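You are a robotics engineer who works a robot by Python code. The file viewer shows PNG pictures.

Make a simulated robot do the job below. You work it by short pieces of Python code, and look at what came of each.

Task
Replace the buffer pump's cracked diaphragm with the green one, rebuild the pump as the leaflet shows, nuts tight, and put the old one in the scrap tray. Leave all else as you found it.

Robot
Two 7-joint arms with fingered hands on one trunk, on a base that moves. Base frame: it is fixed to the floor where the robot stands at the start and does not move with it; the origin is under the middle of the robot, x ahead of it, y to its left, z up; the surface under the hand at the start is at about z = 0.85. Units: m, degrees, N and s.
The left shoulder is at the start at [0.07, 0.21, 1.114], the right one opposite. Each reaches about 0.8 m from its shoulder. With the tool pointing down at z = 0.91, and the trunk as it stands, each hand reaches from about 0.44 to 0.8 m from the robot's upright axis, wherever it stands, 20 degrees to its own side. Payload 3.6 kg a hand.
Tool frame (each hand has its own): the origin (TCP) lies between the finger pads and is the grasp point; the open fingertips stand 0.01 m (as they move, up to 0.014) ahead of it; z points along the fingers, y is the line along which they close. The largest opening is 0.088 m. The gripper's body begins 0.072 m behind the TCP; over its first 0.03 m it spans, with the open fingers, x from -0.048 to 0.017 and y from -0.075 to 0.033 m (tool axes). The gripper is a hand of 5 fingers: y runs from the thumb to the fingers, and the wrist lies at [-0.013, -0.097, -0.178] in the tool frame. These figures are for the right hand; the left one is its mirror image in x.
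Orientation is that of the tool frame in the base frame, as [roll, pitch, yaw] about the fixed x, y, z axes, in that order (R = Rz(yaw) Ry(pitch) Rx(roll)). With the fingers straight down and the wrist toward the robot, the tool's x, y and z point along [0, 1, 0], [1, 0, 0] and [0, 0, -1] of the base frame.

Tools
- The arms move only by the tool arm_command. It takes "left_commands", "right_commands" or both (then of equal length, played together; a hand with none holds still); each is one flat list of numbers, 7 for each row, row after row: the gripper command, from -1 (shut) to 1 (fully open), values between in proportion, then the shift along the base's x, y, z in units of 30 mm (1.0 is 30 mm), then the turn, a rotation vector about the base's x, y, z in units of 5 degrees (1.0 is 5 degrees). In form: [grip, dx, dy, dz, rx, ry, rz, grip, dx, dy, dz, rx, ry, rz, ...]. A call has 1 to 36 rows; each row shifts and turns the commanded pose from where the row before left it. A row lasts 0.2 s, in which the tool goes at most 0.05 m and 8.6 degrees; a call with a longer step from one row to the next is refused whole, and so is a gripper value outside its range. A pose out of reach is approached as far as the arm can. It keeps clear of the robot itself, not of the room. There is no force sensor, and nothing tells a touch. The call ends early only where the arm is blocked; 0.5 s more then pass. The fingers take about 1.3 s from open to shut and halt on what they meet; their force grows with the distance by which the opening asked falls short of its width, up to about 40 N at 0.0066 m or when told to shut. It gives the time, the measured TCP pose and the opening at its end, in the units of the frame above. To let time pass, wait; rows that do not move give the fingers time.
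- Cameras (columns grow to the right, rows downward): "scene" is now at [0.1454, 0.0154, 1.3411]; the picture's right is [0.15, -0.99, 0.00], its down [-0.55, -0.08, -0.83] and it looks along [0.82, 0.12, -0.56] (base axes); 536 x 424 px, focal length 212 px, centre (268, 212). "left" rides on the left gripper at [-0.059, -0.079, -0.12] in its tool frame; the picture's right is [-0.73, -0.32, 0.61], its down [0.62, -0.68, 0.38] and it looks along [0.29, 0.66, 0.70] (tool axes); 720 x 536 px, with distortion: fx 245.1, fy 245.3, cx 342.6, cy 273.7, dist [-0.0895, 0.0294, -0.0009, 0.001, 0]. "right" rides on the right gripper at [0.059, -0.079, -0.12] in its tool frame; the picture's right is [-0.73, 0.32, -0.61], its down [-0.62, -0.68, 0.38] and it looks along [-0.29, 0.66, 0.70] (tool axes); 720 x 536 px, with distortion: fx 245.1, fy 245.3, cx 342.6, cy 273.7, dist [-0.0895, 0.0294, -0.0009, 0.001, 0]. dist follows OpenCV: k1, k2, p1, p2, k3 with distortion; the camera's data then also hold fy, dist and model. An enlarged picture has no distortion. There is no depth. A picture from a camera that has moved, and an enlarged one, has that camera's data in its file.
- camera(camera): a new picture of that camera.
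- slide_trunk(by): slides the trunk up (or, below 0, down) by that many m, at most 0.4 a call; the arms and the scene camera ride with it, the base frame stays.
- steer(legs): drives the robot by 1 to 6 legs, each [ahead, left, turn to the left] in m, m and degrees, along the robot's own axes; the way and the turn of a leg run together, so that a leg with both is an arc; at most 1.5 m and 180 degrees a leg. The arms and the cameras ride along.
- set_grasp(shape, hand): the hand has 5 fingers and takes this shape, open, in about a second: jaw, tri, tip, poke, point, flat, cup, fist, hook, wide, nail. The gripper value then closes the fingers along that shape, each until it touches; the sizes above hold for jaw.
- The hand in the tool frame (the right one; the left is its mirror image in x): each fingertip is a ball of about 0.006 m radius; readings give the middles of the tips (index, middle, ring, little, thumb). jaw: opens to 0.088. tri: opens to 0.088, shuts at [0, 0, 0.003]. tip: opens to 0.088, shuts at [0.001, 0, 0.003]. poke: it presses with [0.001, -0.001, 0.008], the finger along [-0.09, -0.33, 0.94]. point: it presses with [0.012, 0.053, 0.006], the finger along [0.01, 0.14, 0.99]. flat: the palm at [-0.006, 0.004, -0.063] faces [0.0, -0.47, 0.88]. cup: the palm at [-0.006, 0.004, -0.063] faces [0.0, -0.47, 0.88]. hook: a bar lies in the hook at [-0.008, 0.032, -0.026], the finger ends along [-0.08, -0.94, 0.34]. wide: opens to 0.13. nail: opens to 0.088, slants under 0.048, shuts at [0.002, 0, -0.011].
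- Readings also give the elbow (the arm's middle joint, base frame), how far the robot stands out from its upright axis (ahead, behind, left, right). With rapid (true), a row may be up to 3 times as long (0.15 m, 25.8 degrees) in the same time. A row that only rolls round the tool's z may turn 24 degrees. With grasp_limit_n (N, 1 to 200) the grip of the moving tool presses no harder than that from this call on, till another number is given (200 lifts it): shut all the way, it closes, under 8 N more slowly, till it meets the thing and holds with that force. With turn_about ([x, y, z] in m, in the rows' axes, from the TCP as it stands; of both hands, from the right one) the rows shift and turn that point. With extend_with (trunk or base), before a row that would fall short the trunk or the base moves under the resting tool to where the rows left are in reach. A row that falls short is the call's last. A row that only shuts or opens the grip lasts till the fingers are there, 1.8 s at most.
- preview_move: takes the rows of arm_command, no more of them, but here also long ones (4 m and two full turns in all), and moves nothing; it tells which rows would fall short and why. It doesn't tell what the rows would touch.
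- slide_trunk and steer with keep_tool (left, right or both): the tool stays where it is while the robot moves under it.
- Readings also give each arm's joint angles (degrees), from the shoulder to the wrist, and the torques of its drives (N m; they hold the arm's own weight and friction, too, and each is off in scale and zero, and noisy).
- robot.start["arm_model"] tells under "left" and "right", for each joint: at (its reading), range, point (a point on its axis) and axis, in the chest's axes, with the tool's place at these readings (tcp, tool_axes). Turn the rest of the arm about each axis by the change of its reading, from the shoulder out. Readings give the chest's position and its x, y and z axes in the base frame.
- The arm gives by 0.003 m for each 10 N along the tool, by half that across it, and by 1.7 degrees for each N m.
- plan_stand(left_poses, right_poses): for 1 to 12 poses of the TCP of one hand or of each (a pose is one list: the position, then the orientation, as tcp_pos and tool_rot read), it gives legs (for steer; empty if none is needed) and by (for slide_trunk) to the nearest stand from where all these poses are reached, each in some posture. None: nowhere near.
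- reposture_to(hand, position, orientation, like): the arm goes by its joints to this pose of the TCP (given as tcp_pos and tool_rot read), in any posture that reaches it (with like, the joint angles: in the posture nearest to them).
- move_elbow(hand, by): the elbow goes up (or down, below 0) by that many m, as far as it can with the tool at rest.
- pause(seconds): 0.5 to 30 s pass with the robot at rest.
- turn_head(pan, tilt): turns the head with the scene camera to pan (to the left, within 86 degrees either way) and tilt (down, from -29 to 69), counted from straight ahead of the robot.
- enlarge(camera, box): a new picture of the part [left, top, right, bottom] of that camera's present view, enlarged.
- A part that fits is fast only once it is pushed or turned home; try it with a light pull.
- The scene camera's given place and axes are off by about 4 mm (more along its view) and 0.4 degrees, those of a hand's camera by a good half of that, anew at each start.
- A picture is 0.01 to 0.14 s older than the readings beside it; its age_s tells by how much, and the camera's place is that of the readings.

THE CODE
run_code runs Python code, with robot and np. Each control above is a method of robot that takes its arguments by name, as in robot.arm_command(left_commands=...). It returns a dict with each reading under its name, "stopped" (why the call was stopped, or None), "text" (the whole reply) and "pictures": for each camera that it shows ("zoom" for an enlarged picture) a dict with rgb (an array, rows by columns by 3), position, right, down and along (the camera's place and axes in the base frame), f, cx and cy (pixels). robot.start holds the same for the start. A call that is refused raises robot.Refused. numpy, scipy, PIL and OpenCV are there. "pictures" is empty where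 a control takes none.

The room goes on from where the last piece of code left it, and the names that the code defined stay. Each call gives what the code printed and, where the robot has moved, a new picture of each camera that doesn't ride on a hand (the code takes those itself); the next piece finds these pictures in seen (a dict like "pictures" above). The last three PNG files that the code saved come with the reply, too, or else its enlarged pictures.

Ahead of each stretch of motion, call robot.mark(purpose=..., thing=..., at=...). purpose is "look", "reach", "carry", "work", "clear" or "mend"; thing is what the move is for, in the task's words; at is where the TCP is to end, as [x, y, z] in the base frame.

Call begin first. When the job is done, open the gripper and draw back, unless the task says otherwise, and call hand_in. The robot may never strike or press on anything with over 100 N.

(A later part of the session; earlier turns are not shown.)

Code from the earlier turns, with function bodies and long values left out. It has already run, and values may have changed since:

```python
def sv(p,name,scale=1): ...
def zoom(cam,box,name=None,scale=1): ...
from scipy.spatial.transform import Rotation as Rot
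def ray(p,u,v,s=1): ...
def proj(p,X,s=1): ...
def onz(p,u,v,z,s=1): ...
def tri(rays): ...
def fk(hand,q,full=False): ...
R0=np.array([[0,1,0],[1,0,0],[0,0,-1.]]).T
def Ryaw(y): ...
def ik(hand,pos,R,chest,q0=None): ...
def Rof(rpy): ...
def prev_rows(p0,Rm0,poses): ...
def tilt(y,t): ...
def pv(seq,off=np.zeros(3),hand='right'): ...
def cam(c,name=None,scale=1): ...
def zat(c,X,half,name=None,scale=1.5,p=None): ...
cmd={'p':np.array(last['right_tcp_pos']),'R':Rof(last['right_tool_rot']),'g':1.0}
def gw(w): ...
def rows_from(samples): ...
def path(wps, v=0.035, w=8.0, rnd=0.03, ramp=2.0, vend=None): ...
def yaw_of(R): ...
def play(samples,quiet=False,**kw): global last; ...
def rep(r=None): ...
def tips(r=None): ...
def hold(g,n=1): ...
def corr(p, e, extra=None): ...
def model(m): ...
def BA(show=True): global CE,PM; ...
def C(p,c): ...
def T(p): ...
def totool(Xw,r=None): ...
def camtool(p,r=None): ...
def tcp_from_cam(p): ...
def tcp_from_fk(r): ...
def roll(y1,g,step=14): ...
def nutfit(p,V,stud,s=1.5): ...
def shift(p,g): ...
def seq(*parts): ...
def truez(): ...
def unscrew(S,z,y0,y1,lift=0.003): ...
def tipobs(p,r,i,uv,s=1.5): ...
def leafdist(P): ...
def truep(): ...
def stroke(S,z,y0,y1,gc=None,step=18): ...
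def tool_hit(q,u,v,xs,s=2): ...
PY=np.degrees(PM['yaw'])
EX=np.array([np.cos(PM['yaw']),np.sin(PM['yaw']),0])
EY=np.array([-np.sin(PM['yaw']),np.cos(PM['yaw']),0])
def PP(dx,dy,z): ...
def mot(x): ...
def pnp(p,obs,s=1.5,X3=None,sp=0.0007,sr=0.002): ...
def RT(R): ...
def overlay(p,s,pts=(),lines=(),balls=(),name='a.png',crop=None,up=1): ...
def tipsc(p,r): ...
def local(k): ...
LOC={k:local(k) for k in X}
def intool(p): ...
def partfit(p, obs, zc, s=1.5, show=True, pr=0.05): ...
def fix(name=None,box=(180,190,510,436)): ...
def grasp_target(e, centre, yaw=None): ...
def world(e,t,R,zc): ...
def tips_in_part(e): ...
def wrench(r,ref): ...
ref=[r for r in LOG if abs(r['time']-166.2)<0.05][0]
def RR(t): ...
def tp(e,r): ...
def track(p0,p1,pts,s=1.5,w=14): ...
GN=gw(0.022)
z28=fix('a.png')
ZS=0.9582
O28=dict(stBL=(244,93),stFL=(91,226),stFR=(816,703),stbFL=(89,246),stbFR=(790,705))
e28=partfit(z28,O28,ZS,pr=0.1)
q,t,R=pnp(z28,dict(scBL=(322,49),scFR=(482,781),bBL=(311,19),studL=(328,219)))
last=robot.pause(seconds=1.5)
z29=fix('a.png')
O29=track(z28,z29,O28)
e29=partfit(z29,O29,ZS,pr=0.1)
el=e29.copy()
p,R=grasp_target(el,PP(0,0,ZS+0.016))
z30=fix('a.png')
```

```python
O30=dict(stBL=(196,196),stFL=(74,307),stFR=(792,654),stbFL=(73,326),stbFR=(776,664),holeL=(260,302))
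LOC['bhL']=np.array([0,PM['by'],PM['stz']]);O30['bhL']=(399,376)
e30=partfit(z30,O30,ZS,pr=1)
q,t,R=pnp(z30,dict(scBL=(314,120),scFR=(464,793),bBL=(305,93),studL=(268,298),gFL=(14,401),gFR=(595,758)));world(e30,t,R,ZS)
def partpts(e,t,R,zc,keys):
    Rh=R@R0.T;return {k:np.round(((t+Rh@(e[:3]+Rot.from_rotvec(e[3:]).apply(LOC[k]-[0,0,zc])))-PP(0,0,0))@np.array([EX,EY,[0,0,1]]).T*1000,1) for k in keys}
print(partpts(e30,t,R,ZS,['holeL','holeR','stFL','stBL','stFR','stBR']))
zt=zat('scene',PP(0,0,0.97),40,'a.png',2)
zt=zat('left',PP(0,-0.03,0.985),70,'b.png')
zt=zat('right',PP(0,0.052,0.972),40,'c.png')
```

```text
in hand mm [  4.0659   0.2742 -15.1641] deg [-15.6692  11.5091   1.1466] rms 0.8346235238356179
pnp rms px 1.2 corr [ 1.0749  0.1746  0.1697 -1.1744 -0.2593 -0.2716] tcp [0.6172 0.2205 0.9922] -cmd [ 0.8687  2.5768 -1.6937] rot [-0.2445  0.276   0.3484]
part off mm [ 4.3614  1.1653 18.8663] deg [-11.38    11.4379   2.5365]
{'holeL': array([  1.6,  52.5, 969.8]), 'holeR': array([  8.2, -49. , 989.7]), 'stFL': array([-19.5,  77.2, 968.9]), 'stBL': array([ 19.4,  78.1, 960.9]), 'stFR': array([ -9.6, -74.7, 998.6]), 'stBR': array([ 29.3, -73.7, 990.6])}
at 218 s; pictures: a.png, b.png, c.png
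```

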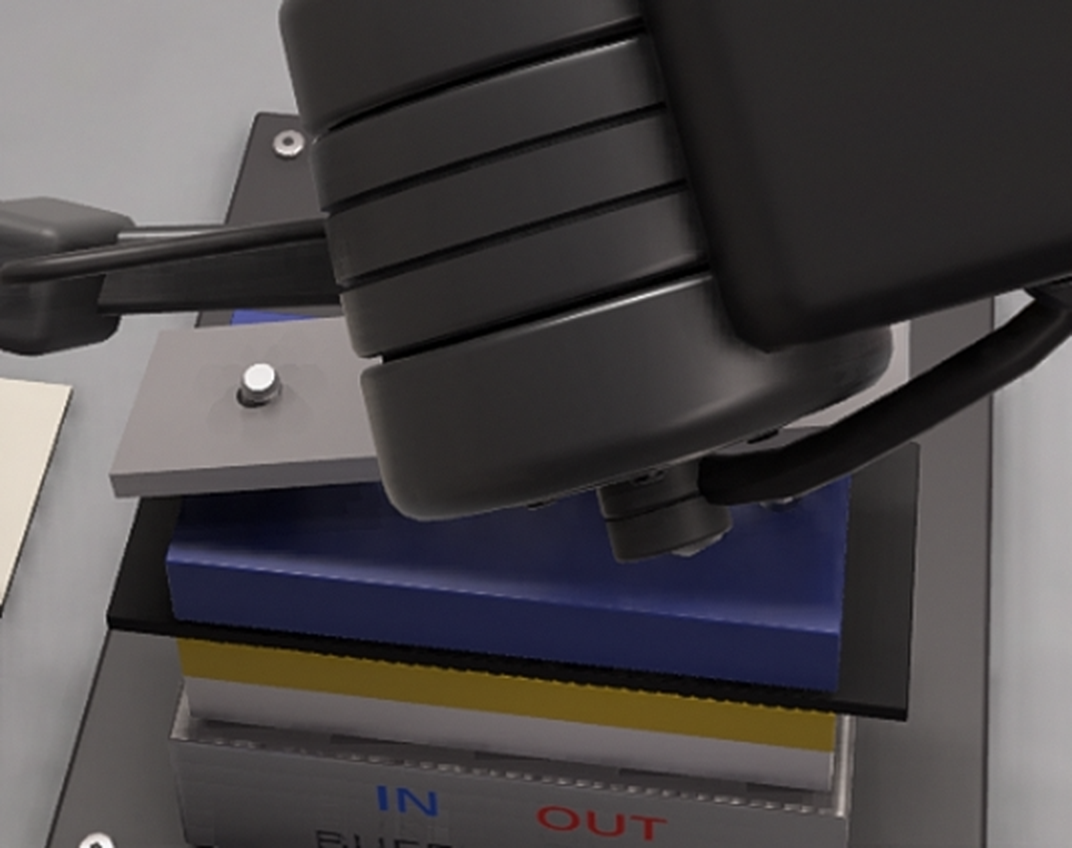

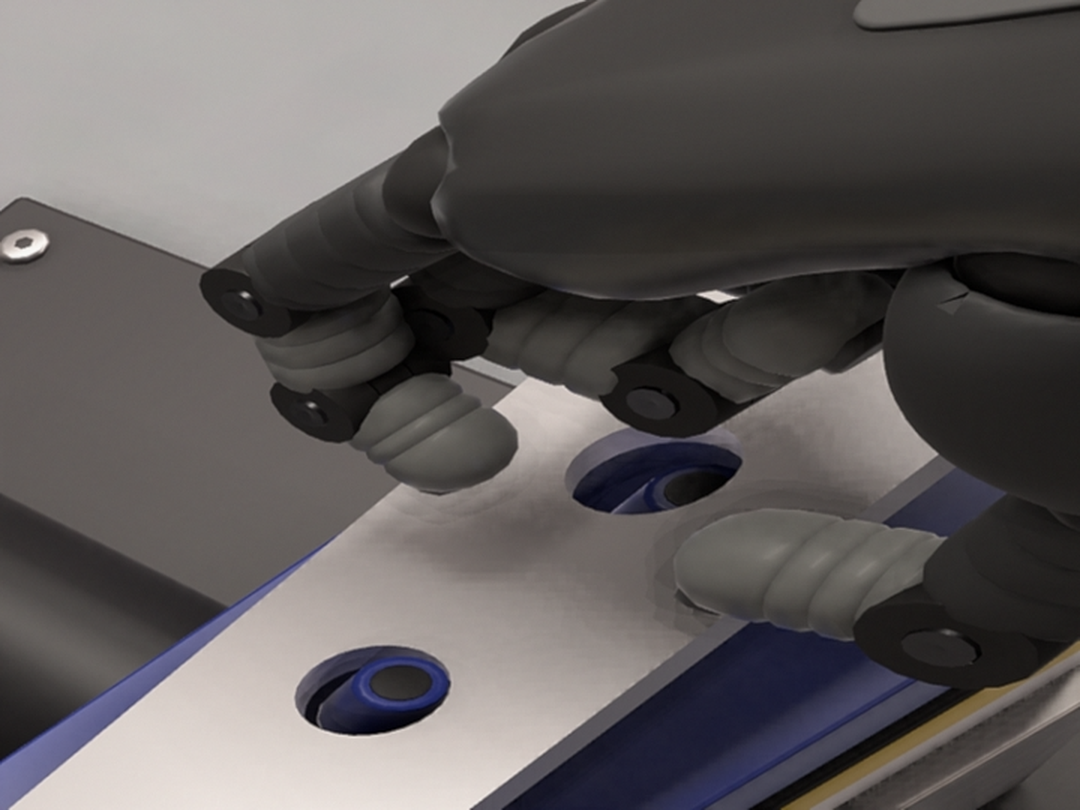

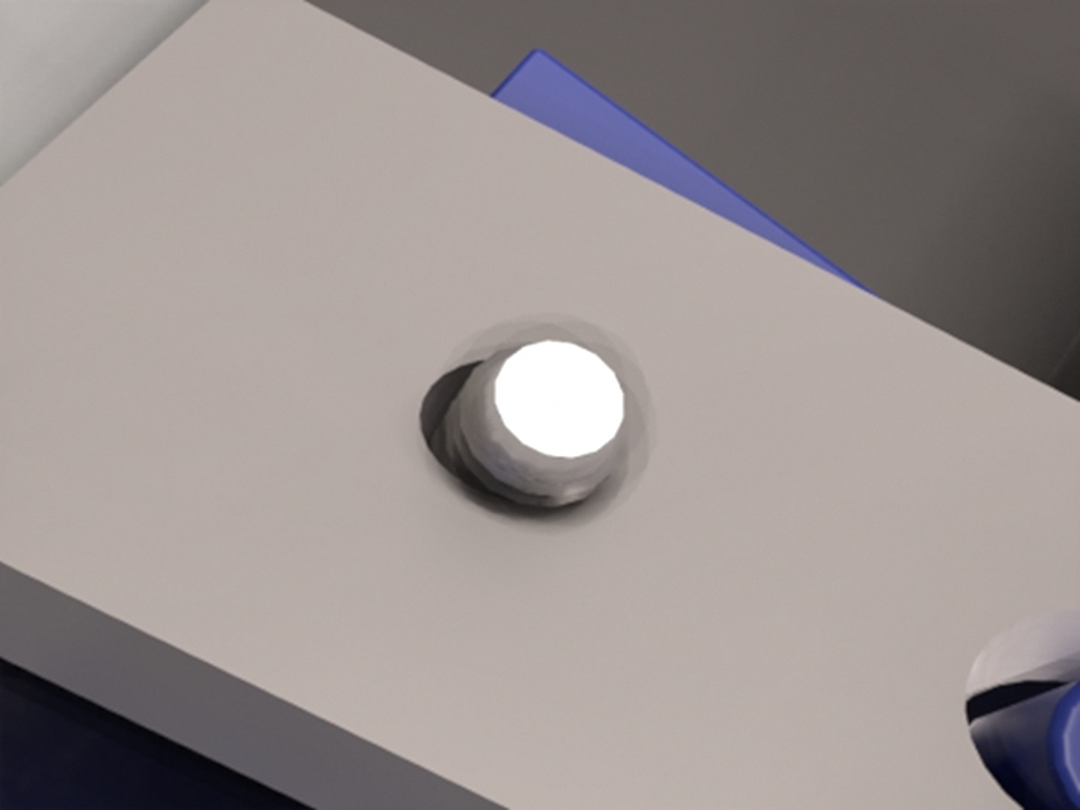

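```python
robot.mark(purpose='mend',thing='steel plate',at=list(PP(0.004,0.009,0.974)))
play(path([(cmd['p']+[0.002,0.004,0.020],RT(Ryaw(PY+3)),GN)],v=0.015,w=3,ramp=0.8))
last=robot.set_grasp(shape='jaw',hand='right');cmd['g']=1.0
z31=fix('a.png')
zt=zat('left',PP(0,0,0.98),90,'b.png')
```

```text
t 219.5 p [0.6193 0.2224 1.011 ] yaw 4.5 dp(mm) [ 1.   0.5 -2.9] dR [-0.05  0.16  0.52] w 0.0211 q [107.9, 3.4, -113.8, 105.3, -117.3, 69.8, -73.4]
at 221 s; pictures: scene, a.png, b.png
```

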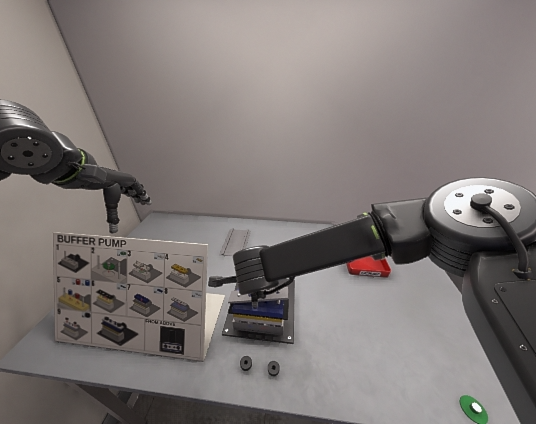

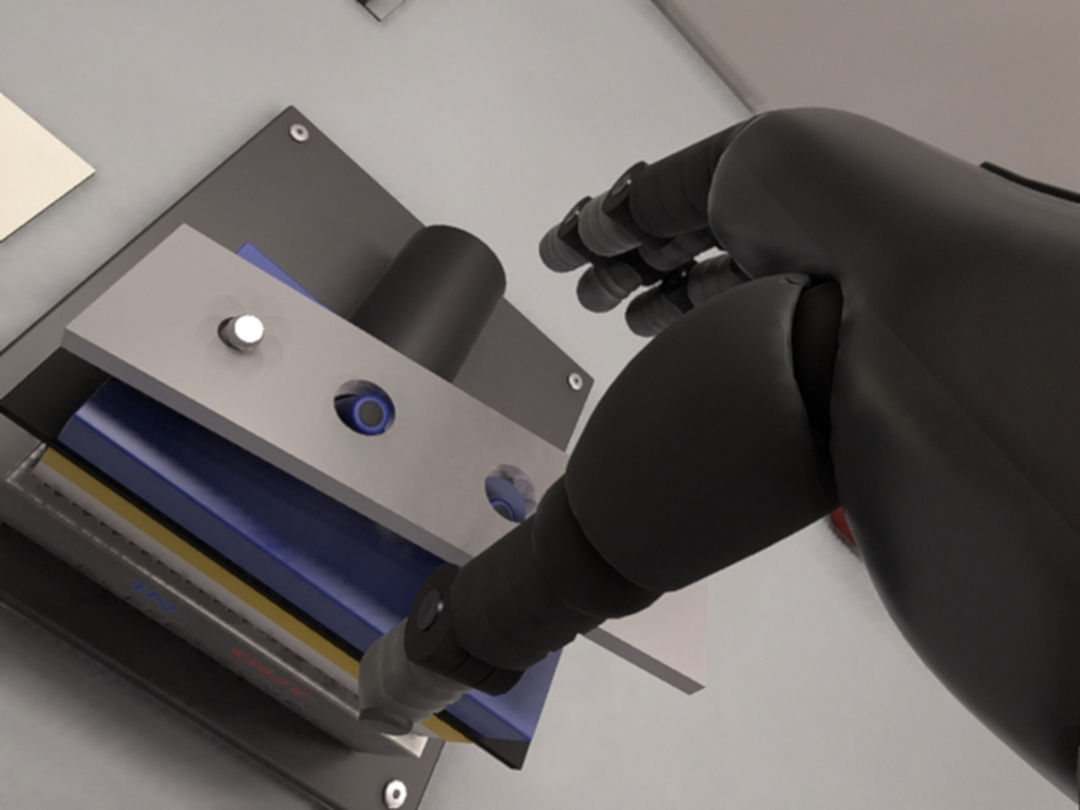

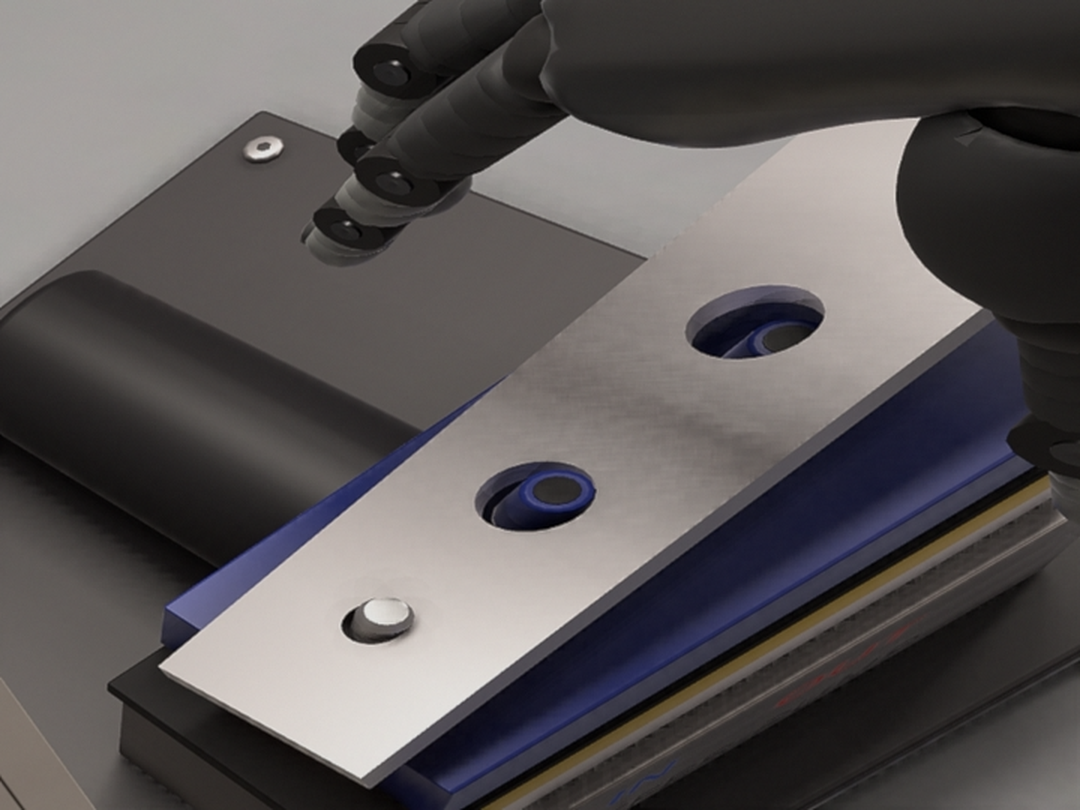

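```python
O31=dict(stBL=(183,223),stFL=(65,326),stFR=(705,686),stbFL=(62,345),stbFR=(689,694),bhL=(365,406))
e31=partfit(z31,O31,ZS,pr=1)
q,t,R=pnp(z31,dict(scBL=(299,131),scFR=(395,793),scBR=(575,381),bBL=(291,105),studL=(247,328)));world(e31,t,R,ZS)
print(partpts(e31,t,R,ZS,['holeL','holeR','stFL','stBL','stFR','stBR']))
def partworld(e,t,R): Rh=R@R0.T;return t+Rh@e[:3],Rh@Rot.from_rotvec(e[3:]).as_matrix()
def hand_for(e,c,Rp): Rh=Rp@Rot.from_rotvec(e[3:]).as_matrix().T;return np.array(c)-Rh@e[:3],Rh@R0
cS,RS=partworld(e31,t,R)
eg=np.r_[0.0,-0.008,0.0040,np.radians([-5,0,-1.0])]
p,Rg=hand_for(eg,cS,RS);print(p,np.degrees(Rot.from_matrix(Rg@R0.T).as_rotvec()))
nomS=np.array([[0.005,0.0215,0.003],[-0.009,0.0215,0.0032],[-0.023,0.0215,0.0],[-0.036,0.023,-0.010],[0,-0.021,0.003]])
print(np.round((p+nomS@Rg.T-cS)@RS*1000,1),np.round((p+nomS@Rg.T-PP(0,0,0.9553))*1000,1))
print(pv([(p+Rg@[0,0,-0.025],Rg),(p,Rg)]))
```

```text
in hand mm [  1.8221  -1.5235 -34.4687] deg [-10.5128  13.2922  -0.4911] rms 0.6177560577256596
pnp rms px 0.7 corr [ 0.1563  0.5374 -0.8334  0.56    0.5303  0.3529] tcp [0.618  0.2233 1.0127] -cmd [-0.3315  1.3056 -1.1259] rot [-0.197   0.0611  0.4739]
part off mm [ 3.1623  0.9204 20.0743] deg [-10.9222  12.9155   2.5962]
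{'holeL': array([  0.4,  52.3, 971.5]), 'holeR': array([  7.2, -49.4, 990.4]), 'stFL': array([-20.7,  77. , 971.3]), 'stBL': array([ 18. ,  78. , 962.3]), 'stFR': array([-10.4, -75. , 999.6]), 'stBR': array([ 28.2, -74.1, 990.6])}
[0.6184 0.2293 0.9736] [-5.9841 13.0313  4.3422]
[[ 21.3  13.9  -5.8]
 [ 21.5   0.   -7.2]
 [ 21.8 -14.2  -5.3]
 [ 23.5 -28.    3.6]
 [-21.1   8.2  -6.3]] [[ 21.4  14.5  10. ]
 [ 22.5   0.6  11.2]
 [ 24.4 -13.   15.6]
 [ 29.2 -24.7  26.2]
 [-19.5   6.8  20.2]]
every row is in reach
at 221 s; pictures: scene
```

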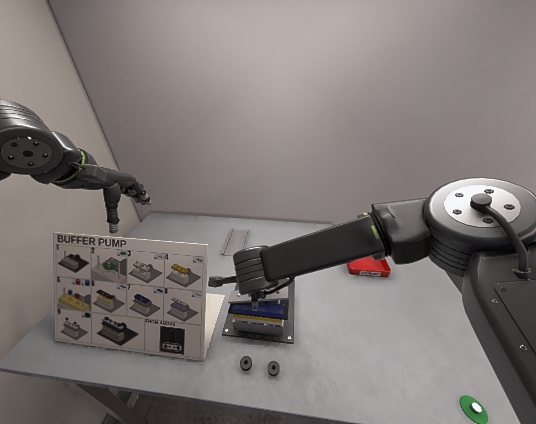

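```python
bias=np.array([0.0005,0.0024,-0.0012])
g=gw(0.060)
play(path([(T(p+Rg@[0,0,-0.028]),RT(Rg),gw(0.066)),(T(p),RT(Rg),g)],v=0.014,w=6,ramp=1.3,rnd=0.01))
print(last['right_fingertips']);refS=last
z32=fix('a.png')
```

```text
t 222.4 p [0.6195 0.2297 0.9733] yaw 3.7 dp(mm) [ 1.6  2.8 -1.5] dR [-0.02  0.17  0.35] w 0.0601 q [102.2, -1.5, -113.7, 91.2, -103.3, 69.9, -89.2]
[[0.0043, 0.0365, 0.0035], [-0.009, 0.0358, 0.0033], [-0.0233, 0.0368, -0.0002], [-0.0345, 0.0361, -0.01], [-0.0008, -0.0368, 0.0029]]
at 222 s; pictures: scene, a.png
```

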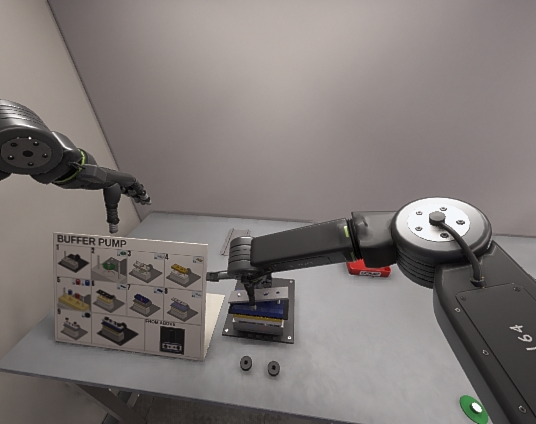

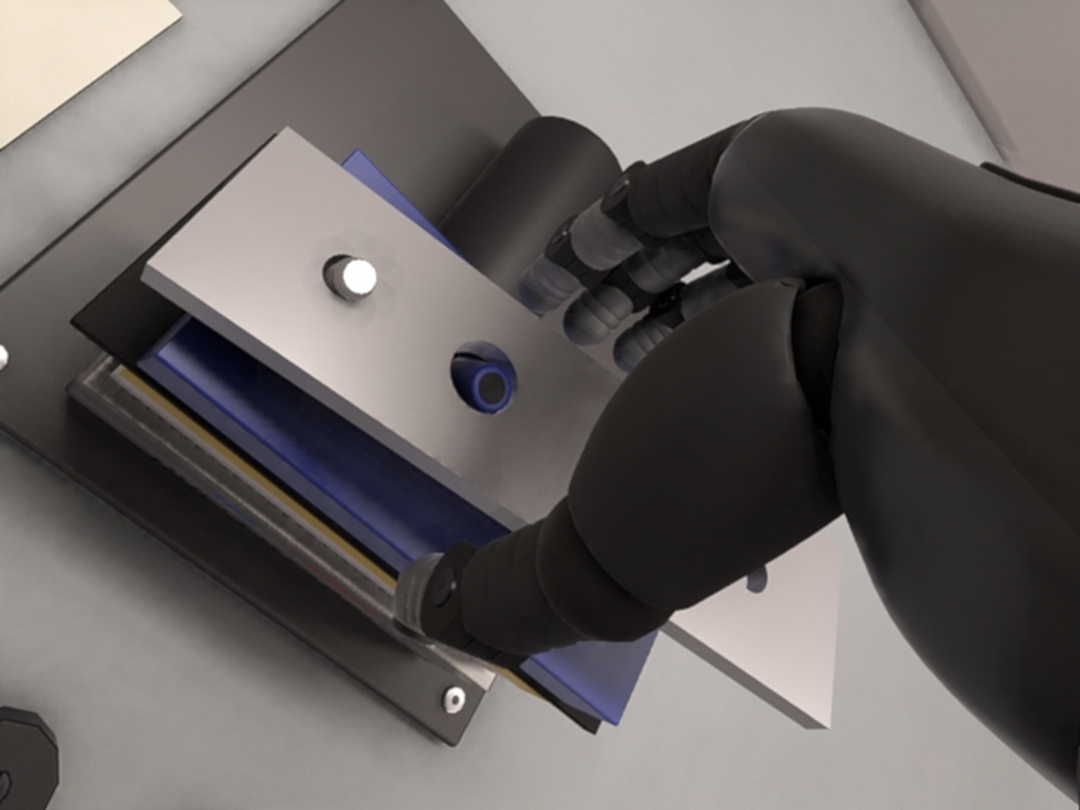

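```python
O32=dict(stBL=(287,126),stFL=(146,263),stFR=(830,726),stbFL=(141,281),stbFR=(806,728),bhL=(484,376))
e32=partfit(z32,O32,ZS,pr=1)
GS=gw(0.029)
play(hold(GS),grasp_limit_n=20)
print(last['right_fingertips'],np.round(wrench(last,refS),2))
z33=fix('a.png');O33=track(z32,z33,O32);print(O33)
zt=zat('left',PP(0,0,0.98),90,'b.png')
```

```text
in hand mm [ 0.8164 -8.2688  3.5698] deg [-5.2073 -0.2799 -0.873 ] rms 0.6636334414668479
t 224.1 p [0.62   0.2294 0.9734] yaw 3.9 dp(mm) [ 2.1  2.5 -1.4] dR [0.08 0.18 0.45] w 0.0293 q [102.2, -1.4, -113.7, 91.2, -103.3, 69.9, -89.3]
[[0.0049, 0.0221, 0.0045], [-0.008, 0.022, 0.0034], [-0.0231, 0.0209, -0.0001], [-0.0353, 0.0233, -0.0102], [0.0002, -0.0262, 0.0026]] [-0.85 -0.31  0.07  0.03  0.07  0.05]
{'stBL': (300.0, 110.1), 'stFL': (134.4, 270.4), 'stbFL': (136.7, 275.1), 'bhL': (480.1, 379.1)}
at 224 s; pictures: scene, a.png, b.png
```

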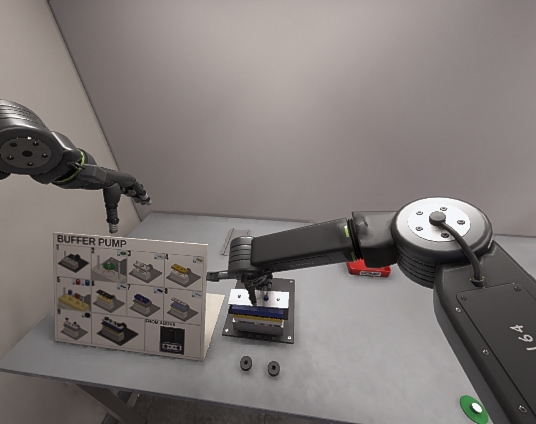

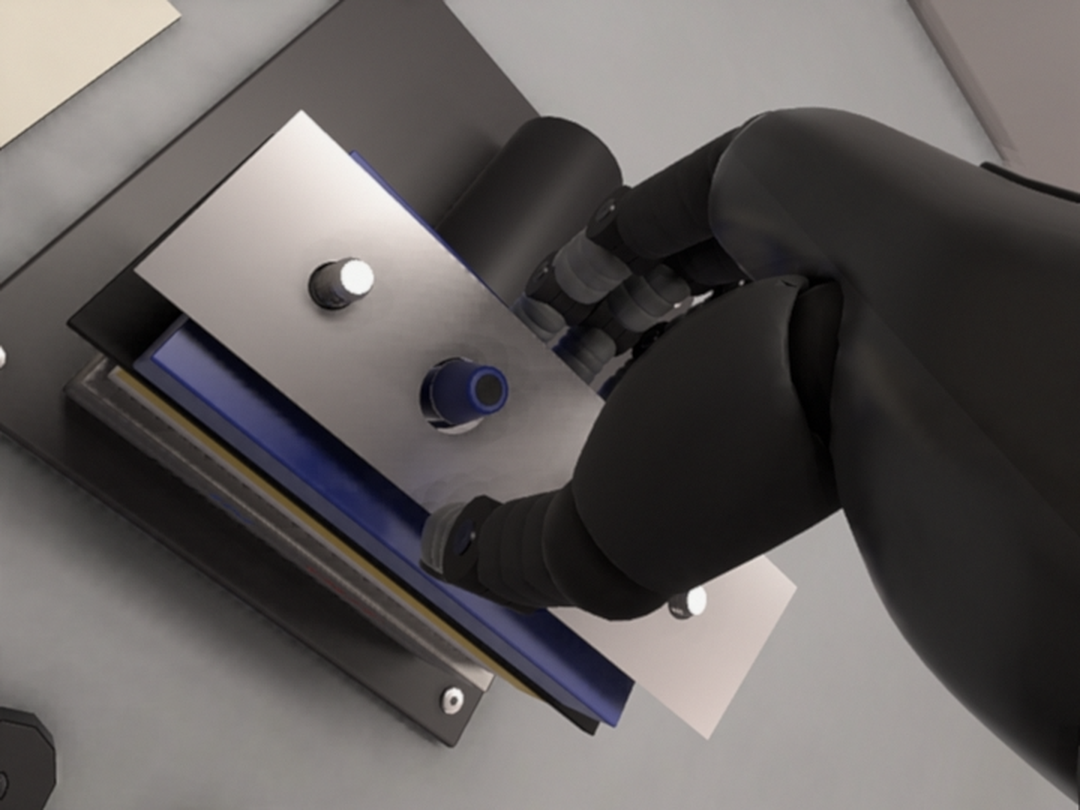

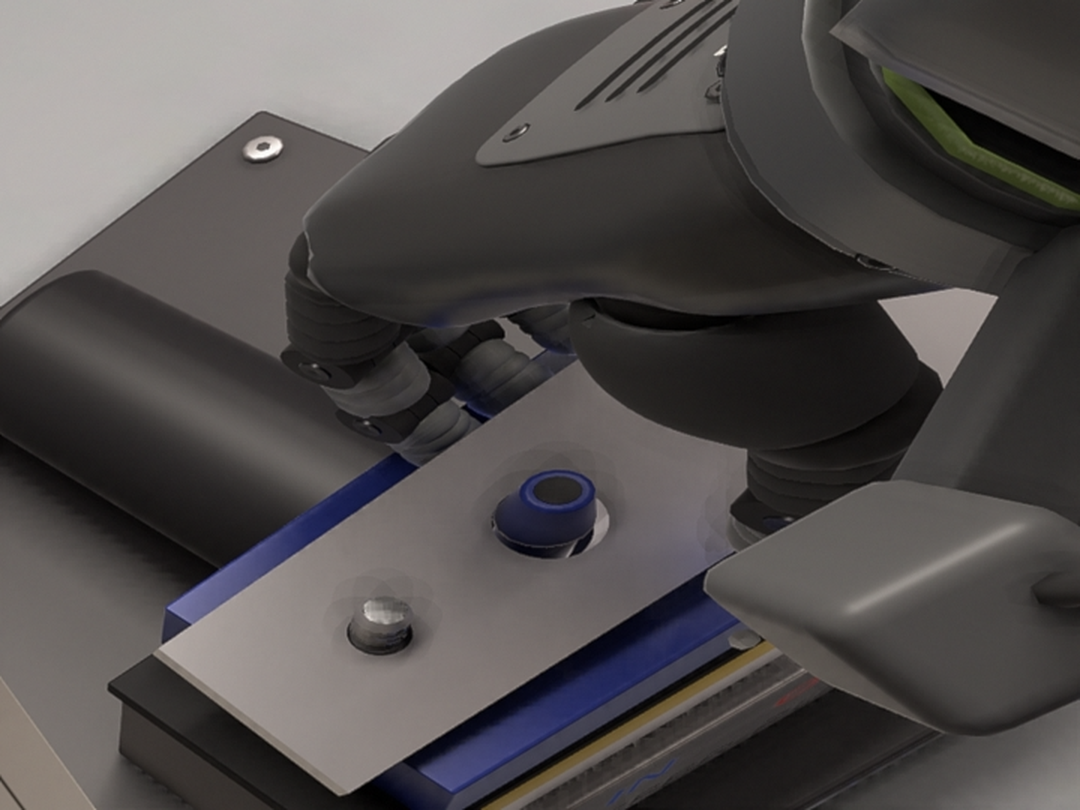

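```python
O33=dict(stBL=(301,110),stFL=(134,270),stFR=(708,740),stBR=(797,587),holeL=(331,286),bhL=(452,395))
e33=partfit(z33,O33,ZS,pr=1)
q,t,R=pnp(z33,dict(studL=(357,276),studR=(697,602),scFR=(452,700),bFR=(454,741),hFL=(78,383)));world(e33,t,R,ZS)
print(partpts(e33,t,R,ZS,['holeL','holeR','stFL','stBL','stFR','stBR']))
print(tips_in_part(e33))
print(np.round((t+np.array(last['right_fingertips'])@R.T-PP(0,0,0.9553))*1000,1))
zt=zat('scene',PP(0,0,0.965),36,'a.png',2)
```

```text
in hand mm [-0.7649 -7.4905 -7.2882] deg [  1.2356 -26.491   -3.9209] rms 0.8400278799389089
pnp rms px 1.9 corr [ 0.3814  0.2779  0.4235 -0.9435  1.3839 -0.7502] tcp [0.6184 0.2296 0.9731] -cmd [ 0.548   2.6456 -1.753 ] rot [-0.1386  0.1192  0.4738]
part off mm [-0.0616  0.433   8.7088] deg [ -4.1815 -13.5639   0.3899]
{'holeL': array([ -0.6,  52.3, 965.8]), 'holeR': array([ -0.8, -51. , 973.4]), 'stFL': array([-19.9,  77.6, 959.3]), 'stBL': array([ 18.7,  78.2, 968.6]), 'stFR': array([-20.2, -77. , 970.6]), 'stBR': array([ 18.4, -76.4, 979.9])}
[[ 20.8  13.9  -7.8]
 [ 22.1   1.   -6.7]
 [ 23.7 -14.   -3. ]
 [ 31.2 -25.6   5.1]
 [-21.2   6.3  15.5]]
[[ 21.7  14.5   7.9]
 [ 22.9   1.8  10.2]
 [ 24.  -12.8  15.3]
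 [ 29.6 -23.6  25.7]
 [-24.4   6.9  21.2]]
at 224 s; pictures: a.png
```

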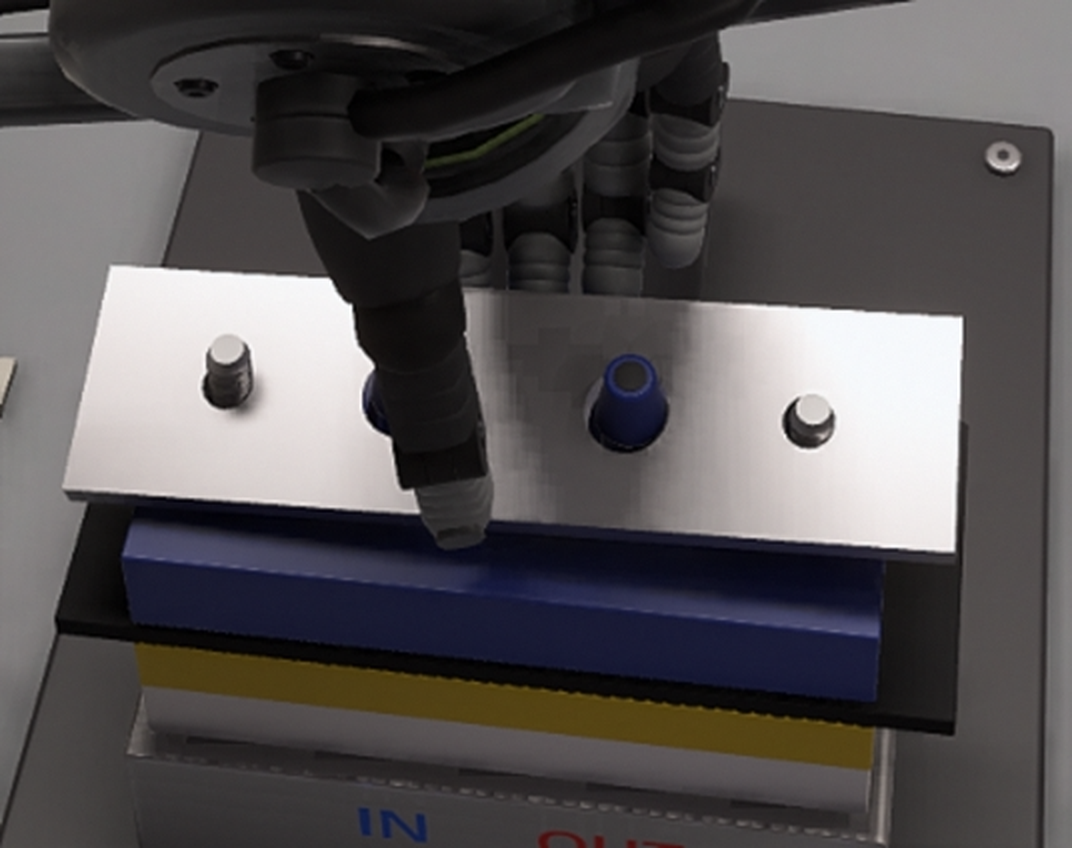

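```python
bias=np.array([0.0006,0.0026,-0.0016]);RB=Rot.from_rotvec(np.radians([-0.15,0.12,0.42])).as_matrix()
def RH(rx,ry,rz): return (Rot.from_euler('z',PY+rz,degrees=True)*Rot.from_euler('y',ry,degrees=True)*Rot.from_euler('x',rx,degrees=True)).as_matrix()@R0
Rg=RH(3.5,-7.6,1.3);p=PP(0.0008,0.0080,0.9657)
tt=np.array([[0.005,0.022,0.003],[-0.0085,0.022,0.0032],[-0.023,0.021,0.0],[-0.0353,0.0233,-0.010],[0,-0.0262,0.0026]])
print(np.round((p+tt@Rg.T-PP(0,0,0.9553))*1000,1));print(pv([(p,Rg)]))
play(path([(T(p),RT(Rg),GS)],v=0.01,w=4,ramp=1.2))
print(last['right_fingertips'],np.round(wrench(last,ref),2))
z34=fix('a.png')
zt=zat('left',PP(0,0,0.97),90,'b.png')
```

```text
[[ 22.5  14.2  10.6]
 [ 23.3   0.8   9.6]
 [ 22.6 -14.   11.8]
 [ 24.3 -26.8  21.2]
 [-25.    7.    4.4]]
every row is in reach
t 226.1 p [0.618  0.2294 0.9728] yaw 2.7 dp(mm) [1.2 3.1 5.5] dR [0.34 0.86 0.57] w 0.0319 q [103.3, 1.1, -119.0, 107.4, -132.1, 70.6, -59.2]
[[0.0041, 0.0221, 0.0032], [-0.008, 0.022, 0.0034], [-0.0227, 0.0224, 0.0016], [-0.0353, 0.0233, -0.0102], [0.0005, -0.0205, 0.0023]] [ -3.12   0.5  -18.69   0.08  -0.05   0.01]
at 226 s; pictures: scene, a.png, b.png
```

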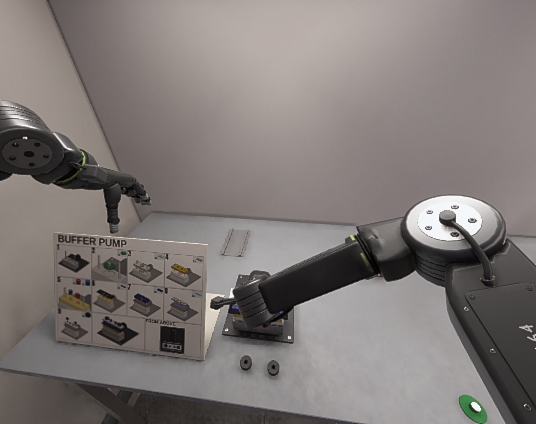

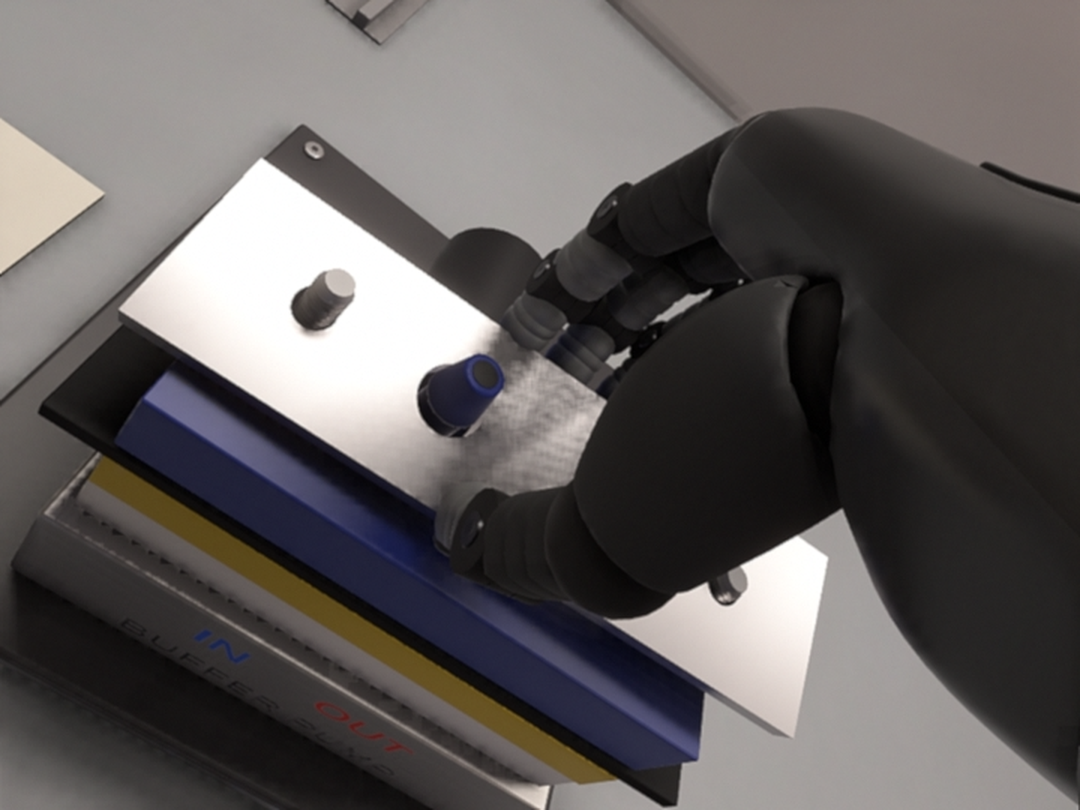

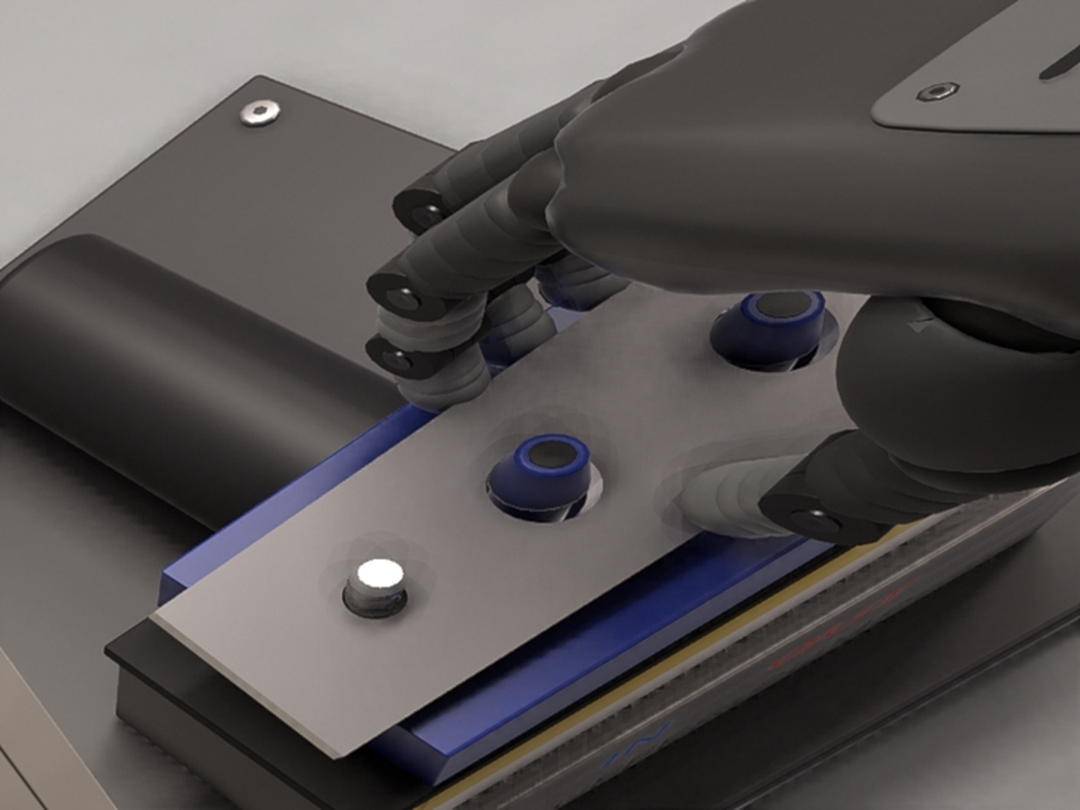

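```python
import inspect
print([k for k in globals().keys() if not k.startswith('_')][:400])
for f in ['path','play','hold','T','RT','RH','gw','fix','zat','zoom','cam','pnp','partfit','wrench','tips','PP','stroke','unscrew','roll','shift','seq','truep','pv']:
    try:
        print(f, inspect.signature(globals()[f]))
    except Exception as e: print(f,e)
print(cmd)
print(last['text'] if isinstance(last,dict) and 'text' in last else last)
```

```text
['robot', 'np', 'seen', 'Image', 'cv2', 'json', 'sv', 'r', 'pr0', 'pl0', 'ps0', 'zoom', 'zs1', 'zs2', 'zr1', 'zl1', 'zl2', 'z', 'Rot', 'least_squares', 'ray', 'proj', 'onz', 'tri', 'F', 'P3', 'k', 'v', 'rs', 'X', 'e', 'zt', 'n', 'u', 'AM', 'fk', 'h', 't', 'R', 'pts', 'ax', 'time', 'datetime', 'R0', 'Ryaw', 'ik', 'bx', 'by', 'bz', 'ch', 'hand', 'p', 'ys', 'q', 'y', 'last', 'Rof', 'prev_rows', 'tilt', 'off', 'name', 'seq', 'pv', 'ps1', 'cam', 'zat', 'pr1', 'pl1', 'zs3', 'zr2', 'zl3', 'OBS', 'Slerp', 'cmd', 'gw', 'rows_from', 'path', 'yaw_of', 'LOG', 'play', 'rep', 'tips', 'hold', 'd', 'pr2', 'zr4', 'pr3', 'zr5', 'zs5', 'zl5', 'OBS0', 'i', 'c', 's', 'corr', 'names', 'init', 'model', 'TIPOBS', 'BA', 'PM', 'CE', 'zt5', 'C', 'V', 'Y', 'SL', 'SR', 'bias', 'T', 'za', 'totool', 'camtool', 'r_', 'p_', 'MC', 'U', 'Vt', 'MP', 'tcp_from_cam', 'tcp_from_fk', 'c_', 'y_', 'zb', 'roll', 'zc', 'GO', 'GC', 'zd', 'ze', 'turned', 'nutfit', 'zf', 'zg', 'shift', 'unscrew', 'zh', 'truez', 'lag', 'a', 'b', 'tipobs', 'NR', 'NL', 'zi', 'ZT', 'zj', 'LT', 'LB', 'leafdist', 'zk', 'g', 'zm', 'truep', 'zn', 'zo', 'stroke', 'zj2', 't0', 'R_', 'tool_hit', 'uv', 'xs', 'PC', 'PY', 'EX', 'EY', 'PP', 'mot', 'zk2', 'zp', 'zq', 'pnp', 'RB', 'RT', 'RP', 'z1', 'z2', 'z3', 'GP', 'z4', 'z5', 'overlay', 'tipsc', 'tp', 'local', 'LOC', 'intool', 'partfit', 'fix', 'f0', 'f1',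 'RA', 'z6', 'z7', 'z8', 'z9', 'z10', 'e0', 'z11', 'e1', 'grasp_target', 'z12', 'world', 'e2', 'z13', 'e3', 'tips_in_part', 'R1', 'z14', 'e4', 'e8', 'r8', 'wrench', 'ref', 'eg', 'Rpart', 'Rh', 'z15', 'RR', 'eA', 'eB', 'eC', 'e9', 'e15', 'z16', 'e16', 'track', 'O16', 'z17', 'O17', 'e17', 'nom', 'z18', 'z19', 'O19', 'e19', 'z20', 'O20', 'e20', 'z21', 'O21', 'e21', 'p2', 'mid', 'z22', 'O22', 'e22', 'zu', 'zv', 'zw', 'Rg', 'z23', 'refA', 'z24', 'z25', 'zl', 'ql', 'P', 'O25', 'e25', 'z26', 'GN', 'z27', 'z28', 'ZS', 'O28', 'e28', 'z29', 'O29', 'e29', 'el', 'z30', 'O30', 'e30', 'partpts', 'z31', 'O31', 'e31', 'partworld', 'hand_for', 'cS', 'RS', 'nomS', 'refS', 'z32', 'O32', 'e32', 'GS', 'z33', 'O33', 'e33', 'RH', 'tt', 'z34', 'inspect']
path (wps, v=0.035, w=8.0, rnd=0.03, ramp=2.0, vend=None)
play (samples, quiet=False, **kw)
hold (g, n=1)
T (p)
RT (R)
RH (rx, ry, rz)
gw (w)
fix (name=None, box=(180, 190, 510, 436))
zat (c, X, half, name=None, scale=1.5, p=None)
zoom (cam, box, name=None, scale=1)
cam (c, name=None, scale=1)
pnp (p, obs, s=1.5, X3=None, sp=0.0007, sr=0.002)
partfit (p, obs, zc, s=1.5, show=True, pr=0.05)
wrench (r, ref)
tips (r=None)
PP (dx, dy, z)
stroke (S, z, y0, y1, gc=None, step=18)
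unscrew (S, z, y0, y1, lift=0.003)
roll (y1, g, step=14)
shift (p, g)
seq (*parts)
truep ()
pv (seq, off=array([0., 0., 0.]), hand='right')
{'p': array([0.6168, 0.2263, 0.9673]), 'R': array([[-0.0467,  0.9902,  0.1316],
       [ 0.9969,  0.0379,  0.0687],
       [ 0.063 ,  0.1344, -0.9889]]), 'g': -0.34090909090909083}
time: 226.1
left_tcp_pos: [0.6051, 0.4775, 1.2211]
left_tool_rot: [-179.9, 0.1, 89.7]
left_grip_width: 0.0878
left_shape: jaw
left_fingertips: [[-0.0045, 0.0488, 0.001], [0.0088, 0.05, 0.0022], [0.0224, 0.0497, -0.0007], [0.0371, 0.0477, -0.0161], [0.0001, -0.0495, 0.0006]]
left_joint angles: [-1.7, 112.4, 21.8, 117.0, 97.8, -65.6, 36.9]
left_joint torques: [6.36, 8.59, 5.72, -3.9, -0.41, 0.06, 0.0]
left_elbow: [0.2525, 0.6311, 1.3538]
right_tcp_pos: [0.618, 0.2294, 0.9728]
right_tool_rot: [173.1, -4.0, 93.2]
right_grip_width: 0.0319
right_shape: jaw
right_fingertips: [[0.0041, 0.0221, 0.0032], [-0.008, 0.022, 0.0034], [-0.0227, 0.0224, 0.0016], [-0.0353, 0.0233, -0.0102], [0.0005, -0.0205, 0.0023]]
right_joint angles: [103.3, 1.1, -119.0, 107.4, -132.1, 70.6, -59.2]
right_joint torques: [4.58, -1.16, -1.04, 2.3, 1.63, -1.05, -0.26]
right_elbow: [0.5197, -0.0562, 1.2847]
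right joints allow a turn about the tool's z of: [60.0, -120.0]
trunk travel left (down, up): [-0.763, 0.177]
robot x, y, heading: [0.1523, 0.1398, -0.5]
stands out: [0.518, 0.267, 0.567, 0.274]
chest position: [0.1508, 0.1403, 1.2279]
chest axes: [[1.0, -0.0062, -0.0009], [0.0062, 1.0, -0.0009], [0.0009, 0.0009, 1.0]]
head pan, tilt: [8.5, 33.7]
at 226 s; pictures: none, as the robot has not moved
```

```python
pa=cam('right','ra',1.5)
za_=zat('left',PP(0,0,0.97),90,'la')
zb_=zat('scene',PP(0,0,0.95),60,'sa')
```

```text
Traceback (most recent call last):
  File "code79", line 1, in <module>
    pa=cam('right','ra',1.5)
  File "code13", line 4, in cam
    if name: sv(p,name,scale)
             ~~^^^^^^^^^^^^^^
  File "code1", line 7, in sv
    im.save(name)
    ~~~~~~~^^^^^^
ValueError: unknown file extension:
at 226 s; pictures: none, as the robot has not moved
```

```python
pa=cam('right','ra.png',1.5)
za_=zat('left',PP(0,0,0.97),90,'la.png')
zb_=zat('scene',PP(0,0,0.95),60,'sa.png')
```

```text
at 226 s; pictures: ra.png, la.png, sa.png
```

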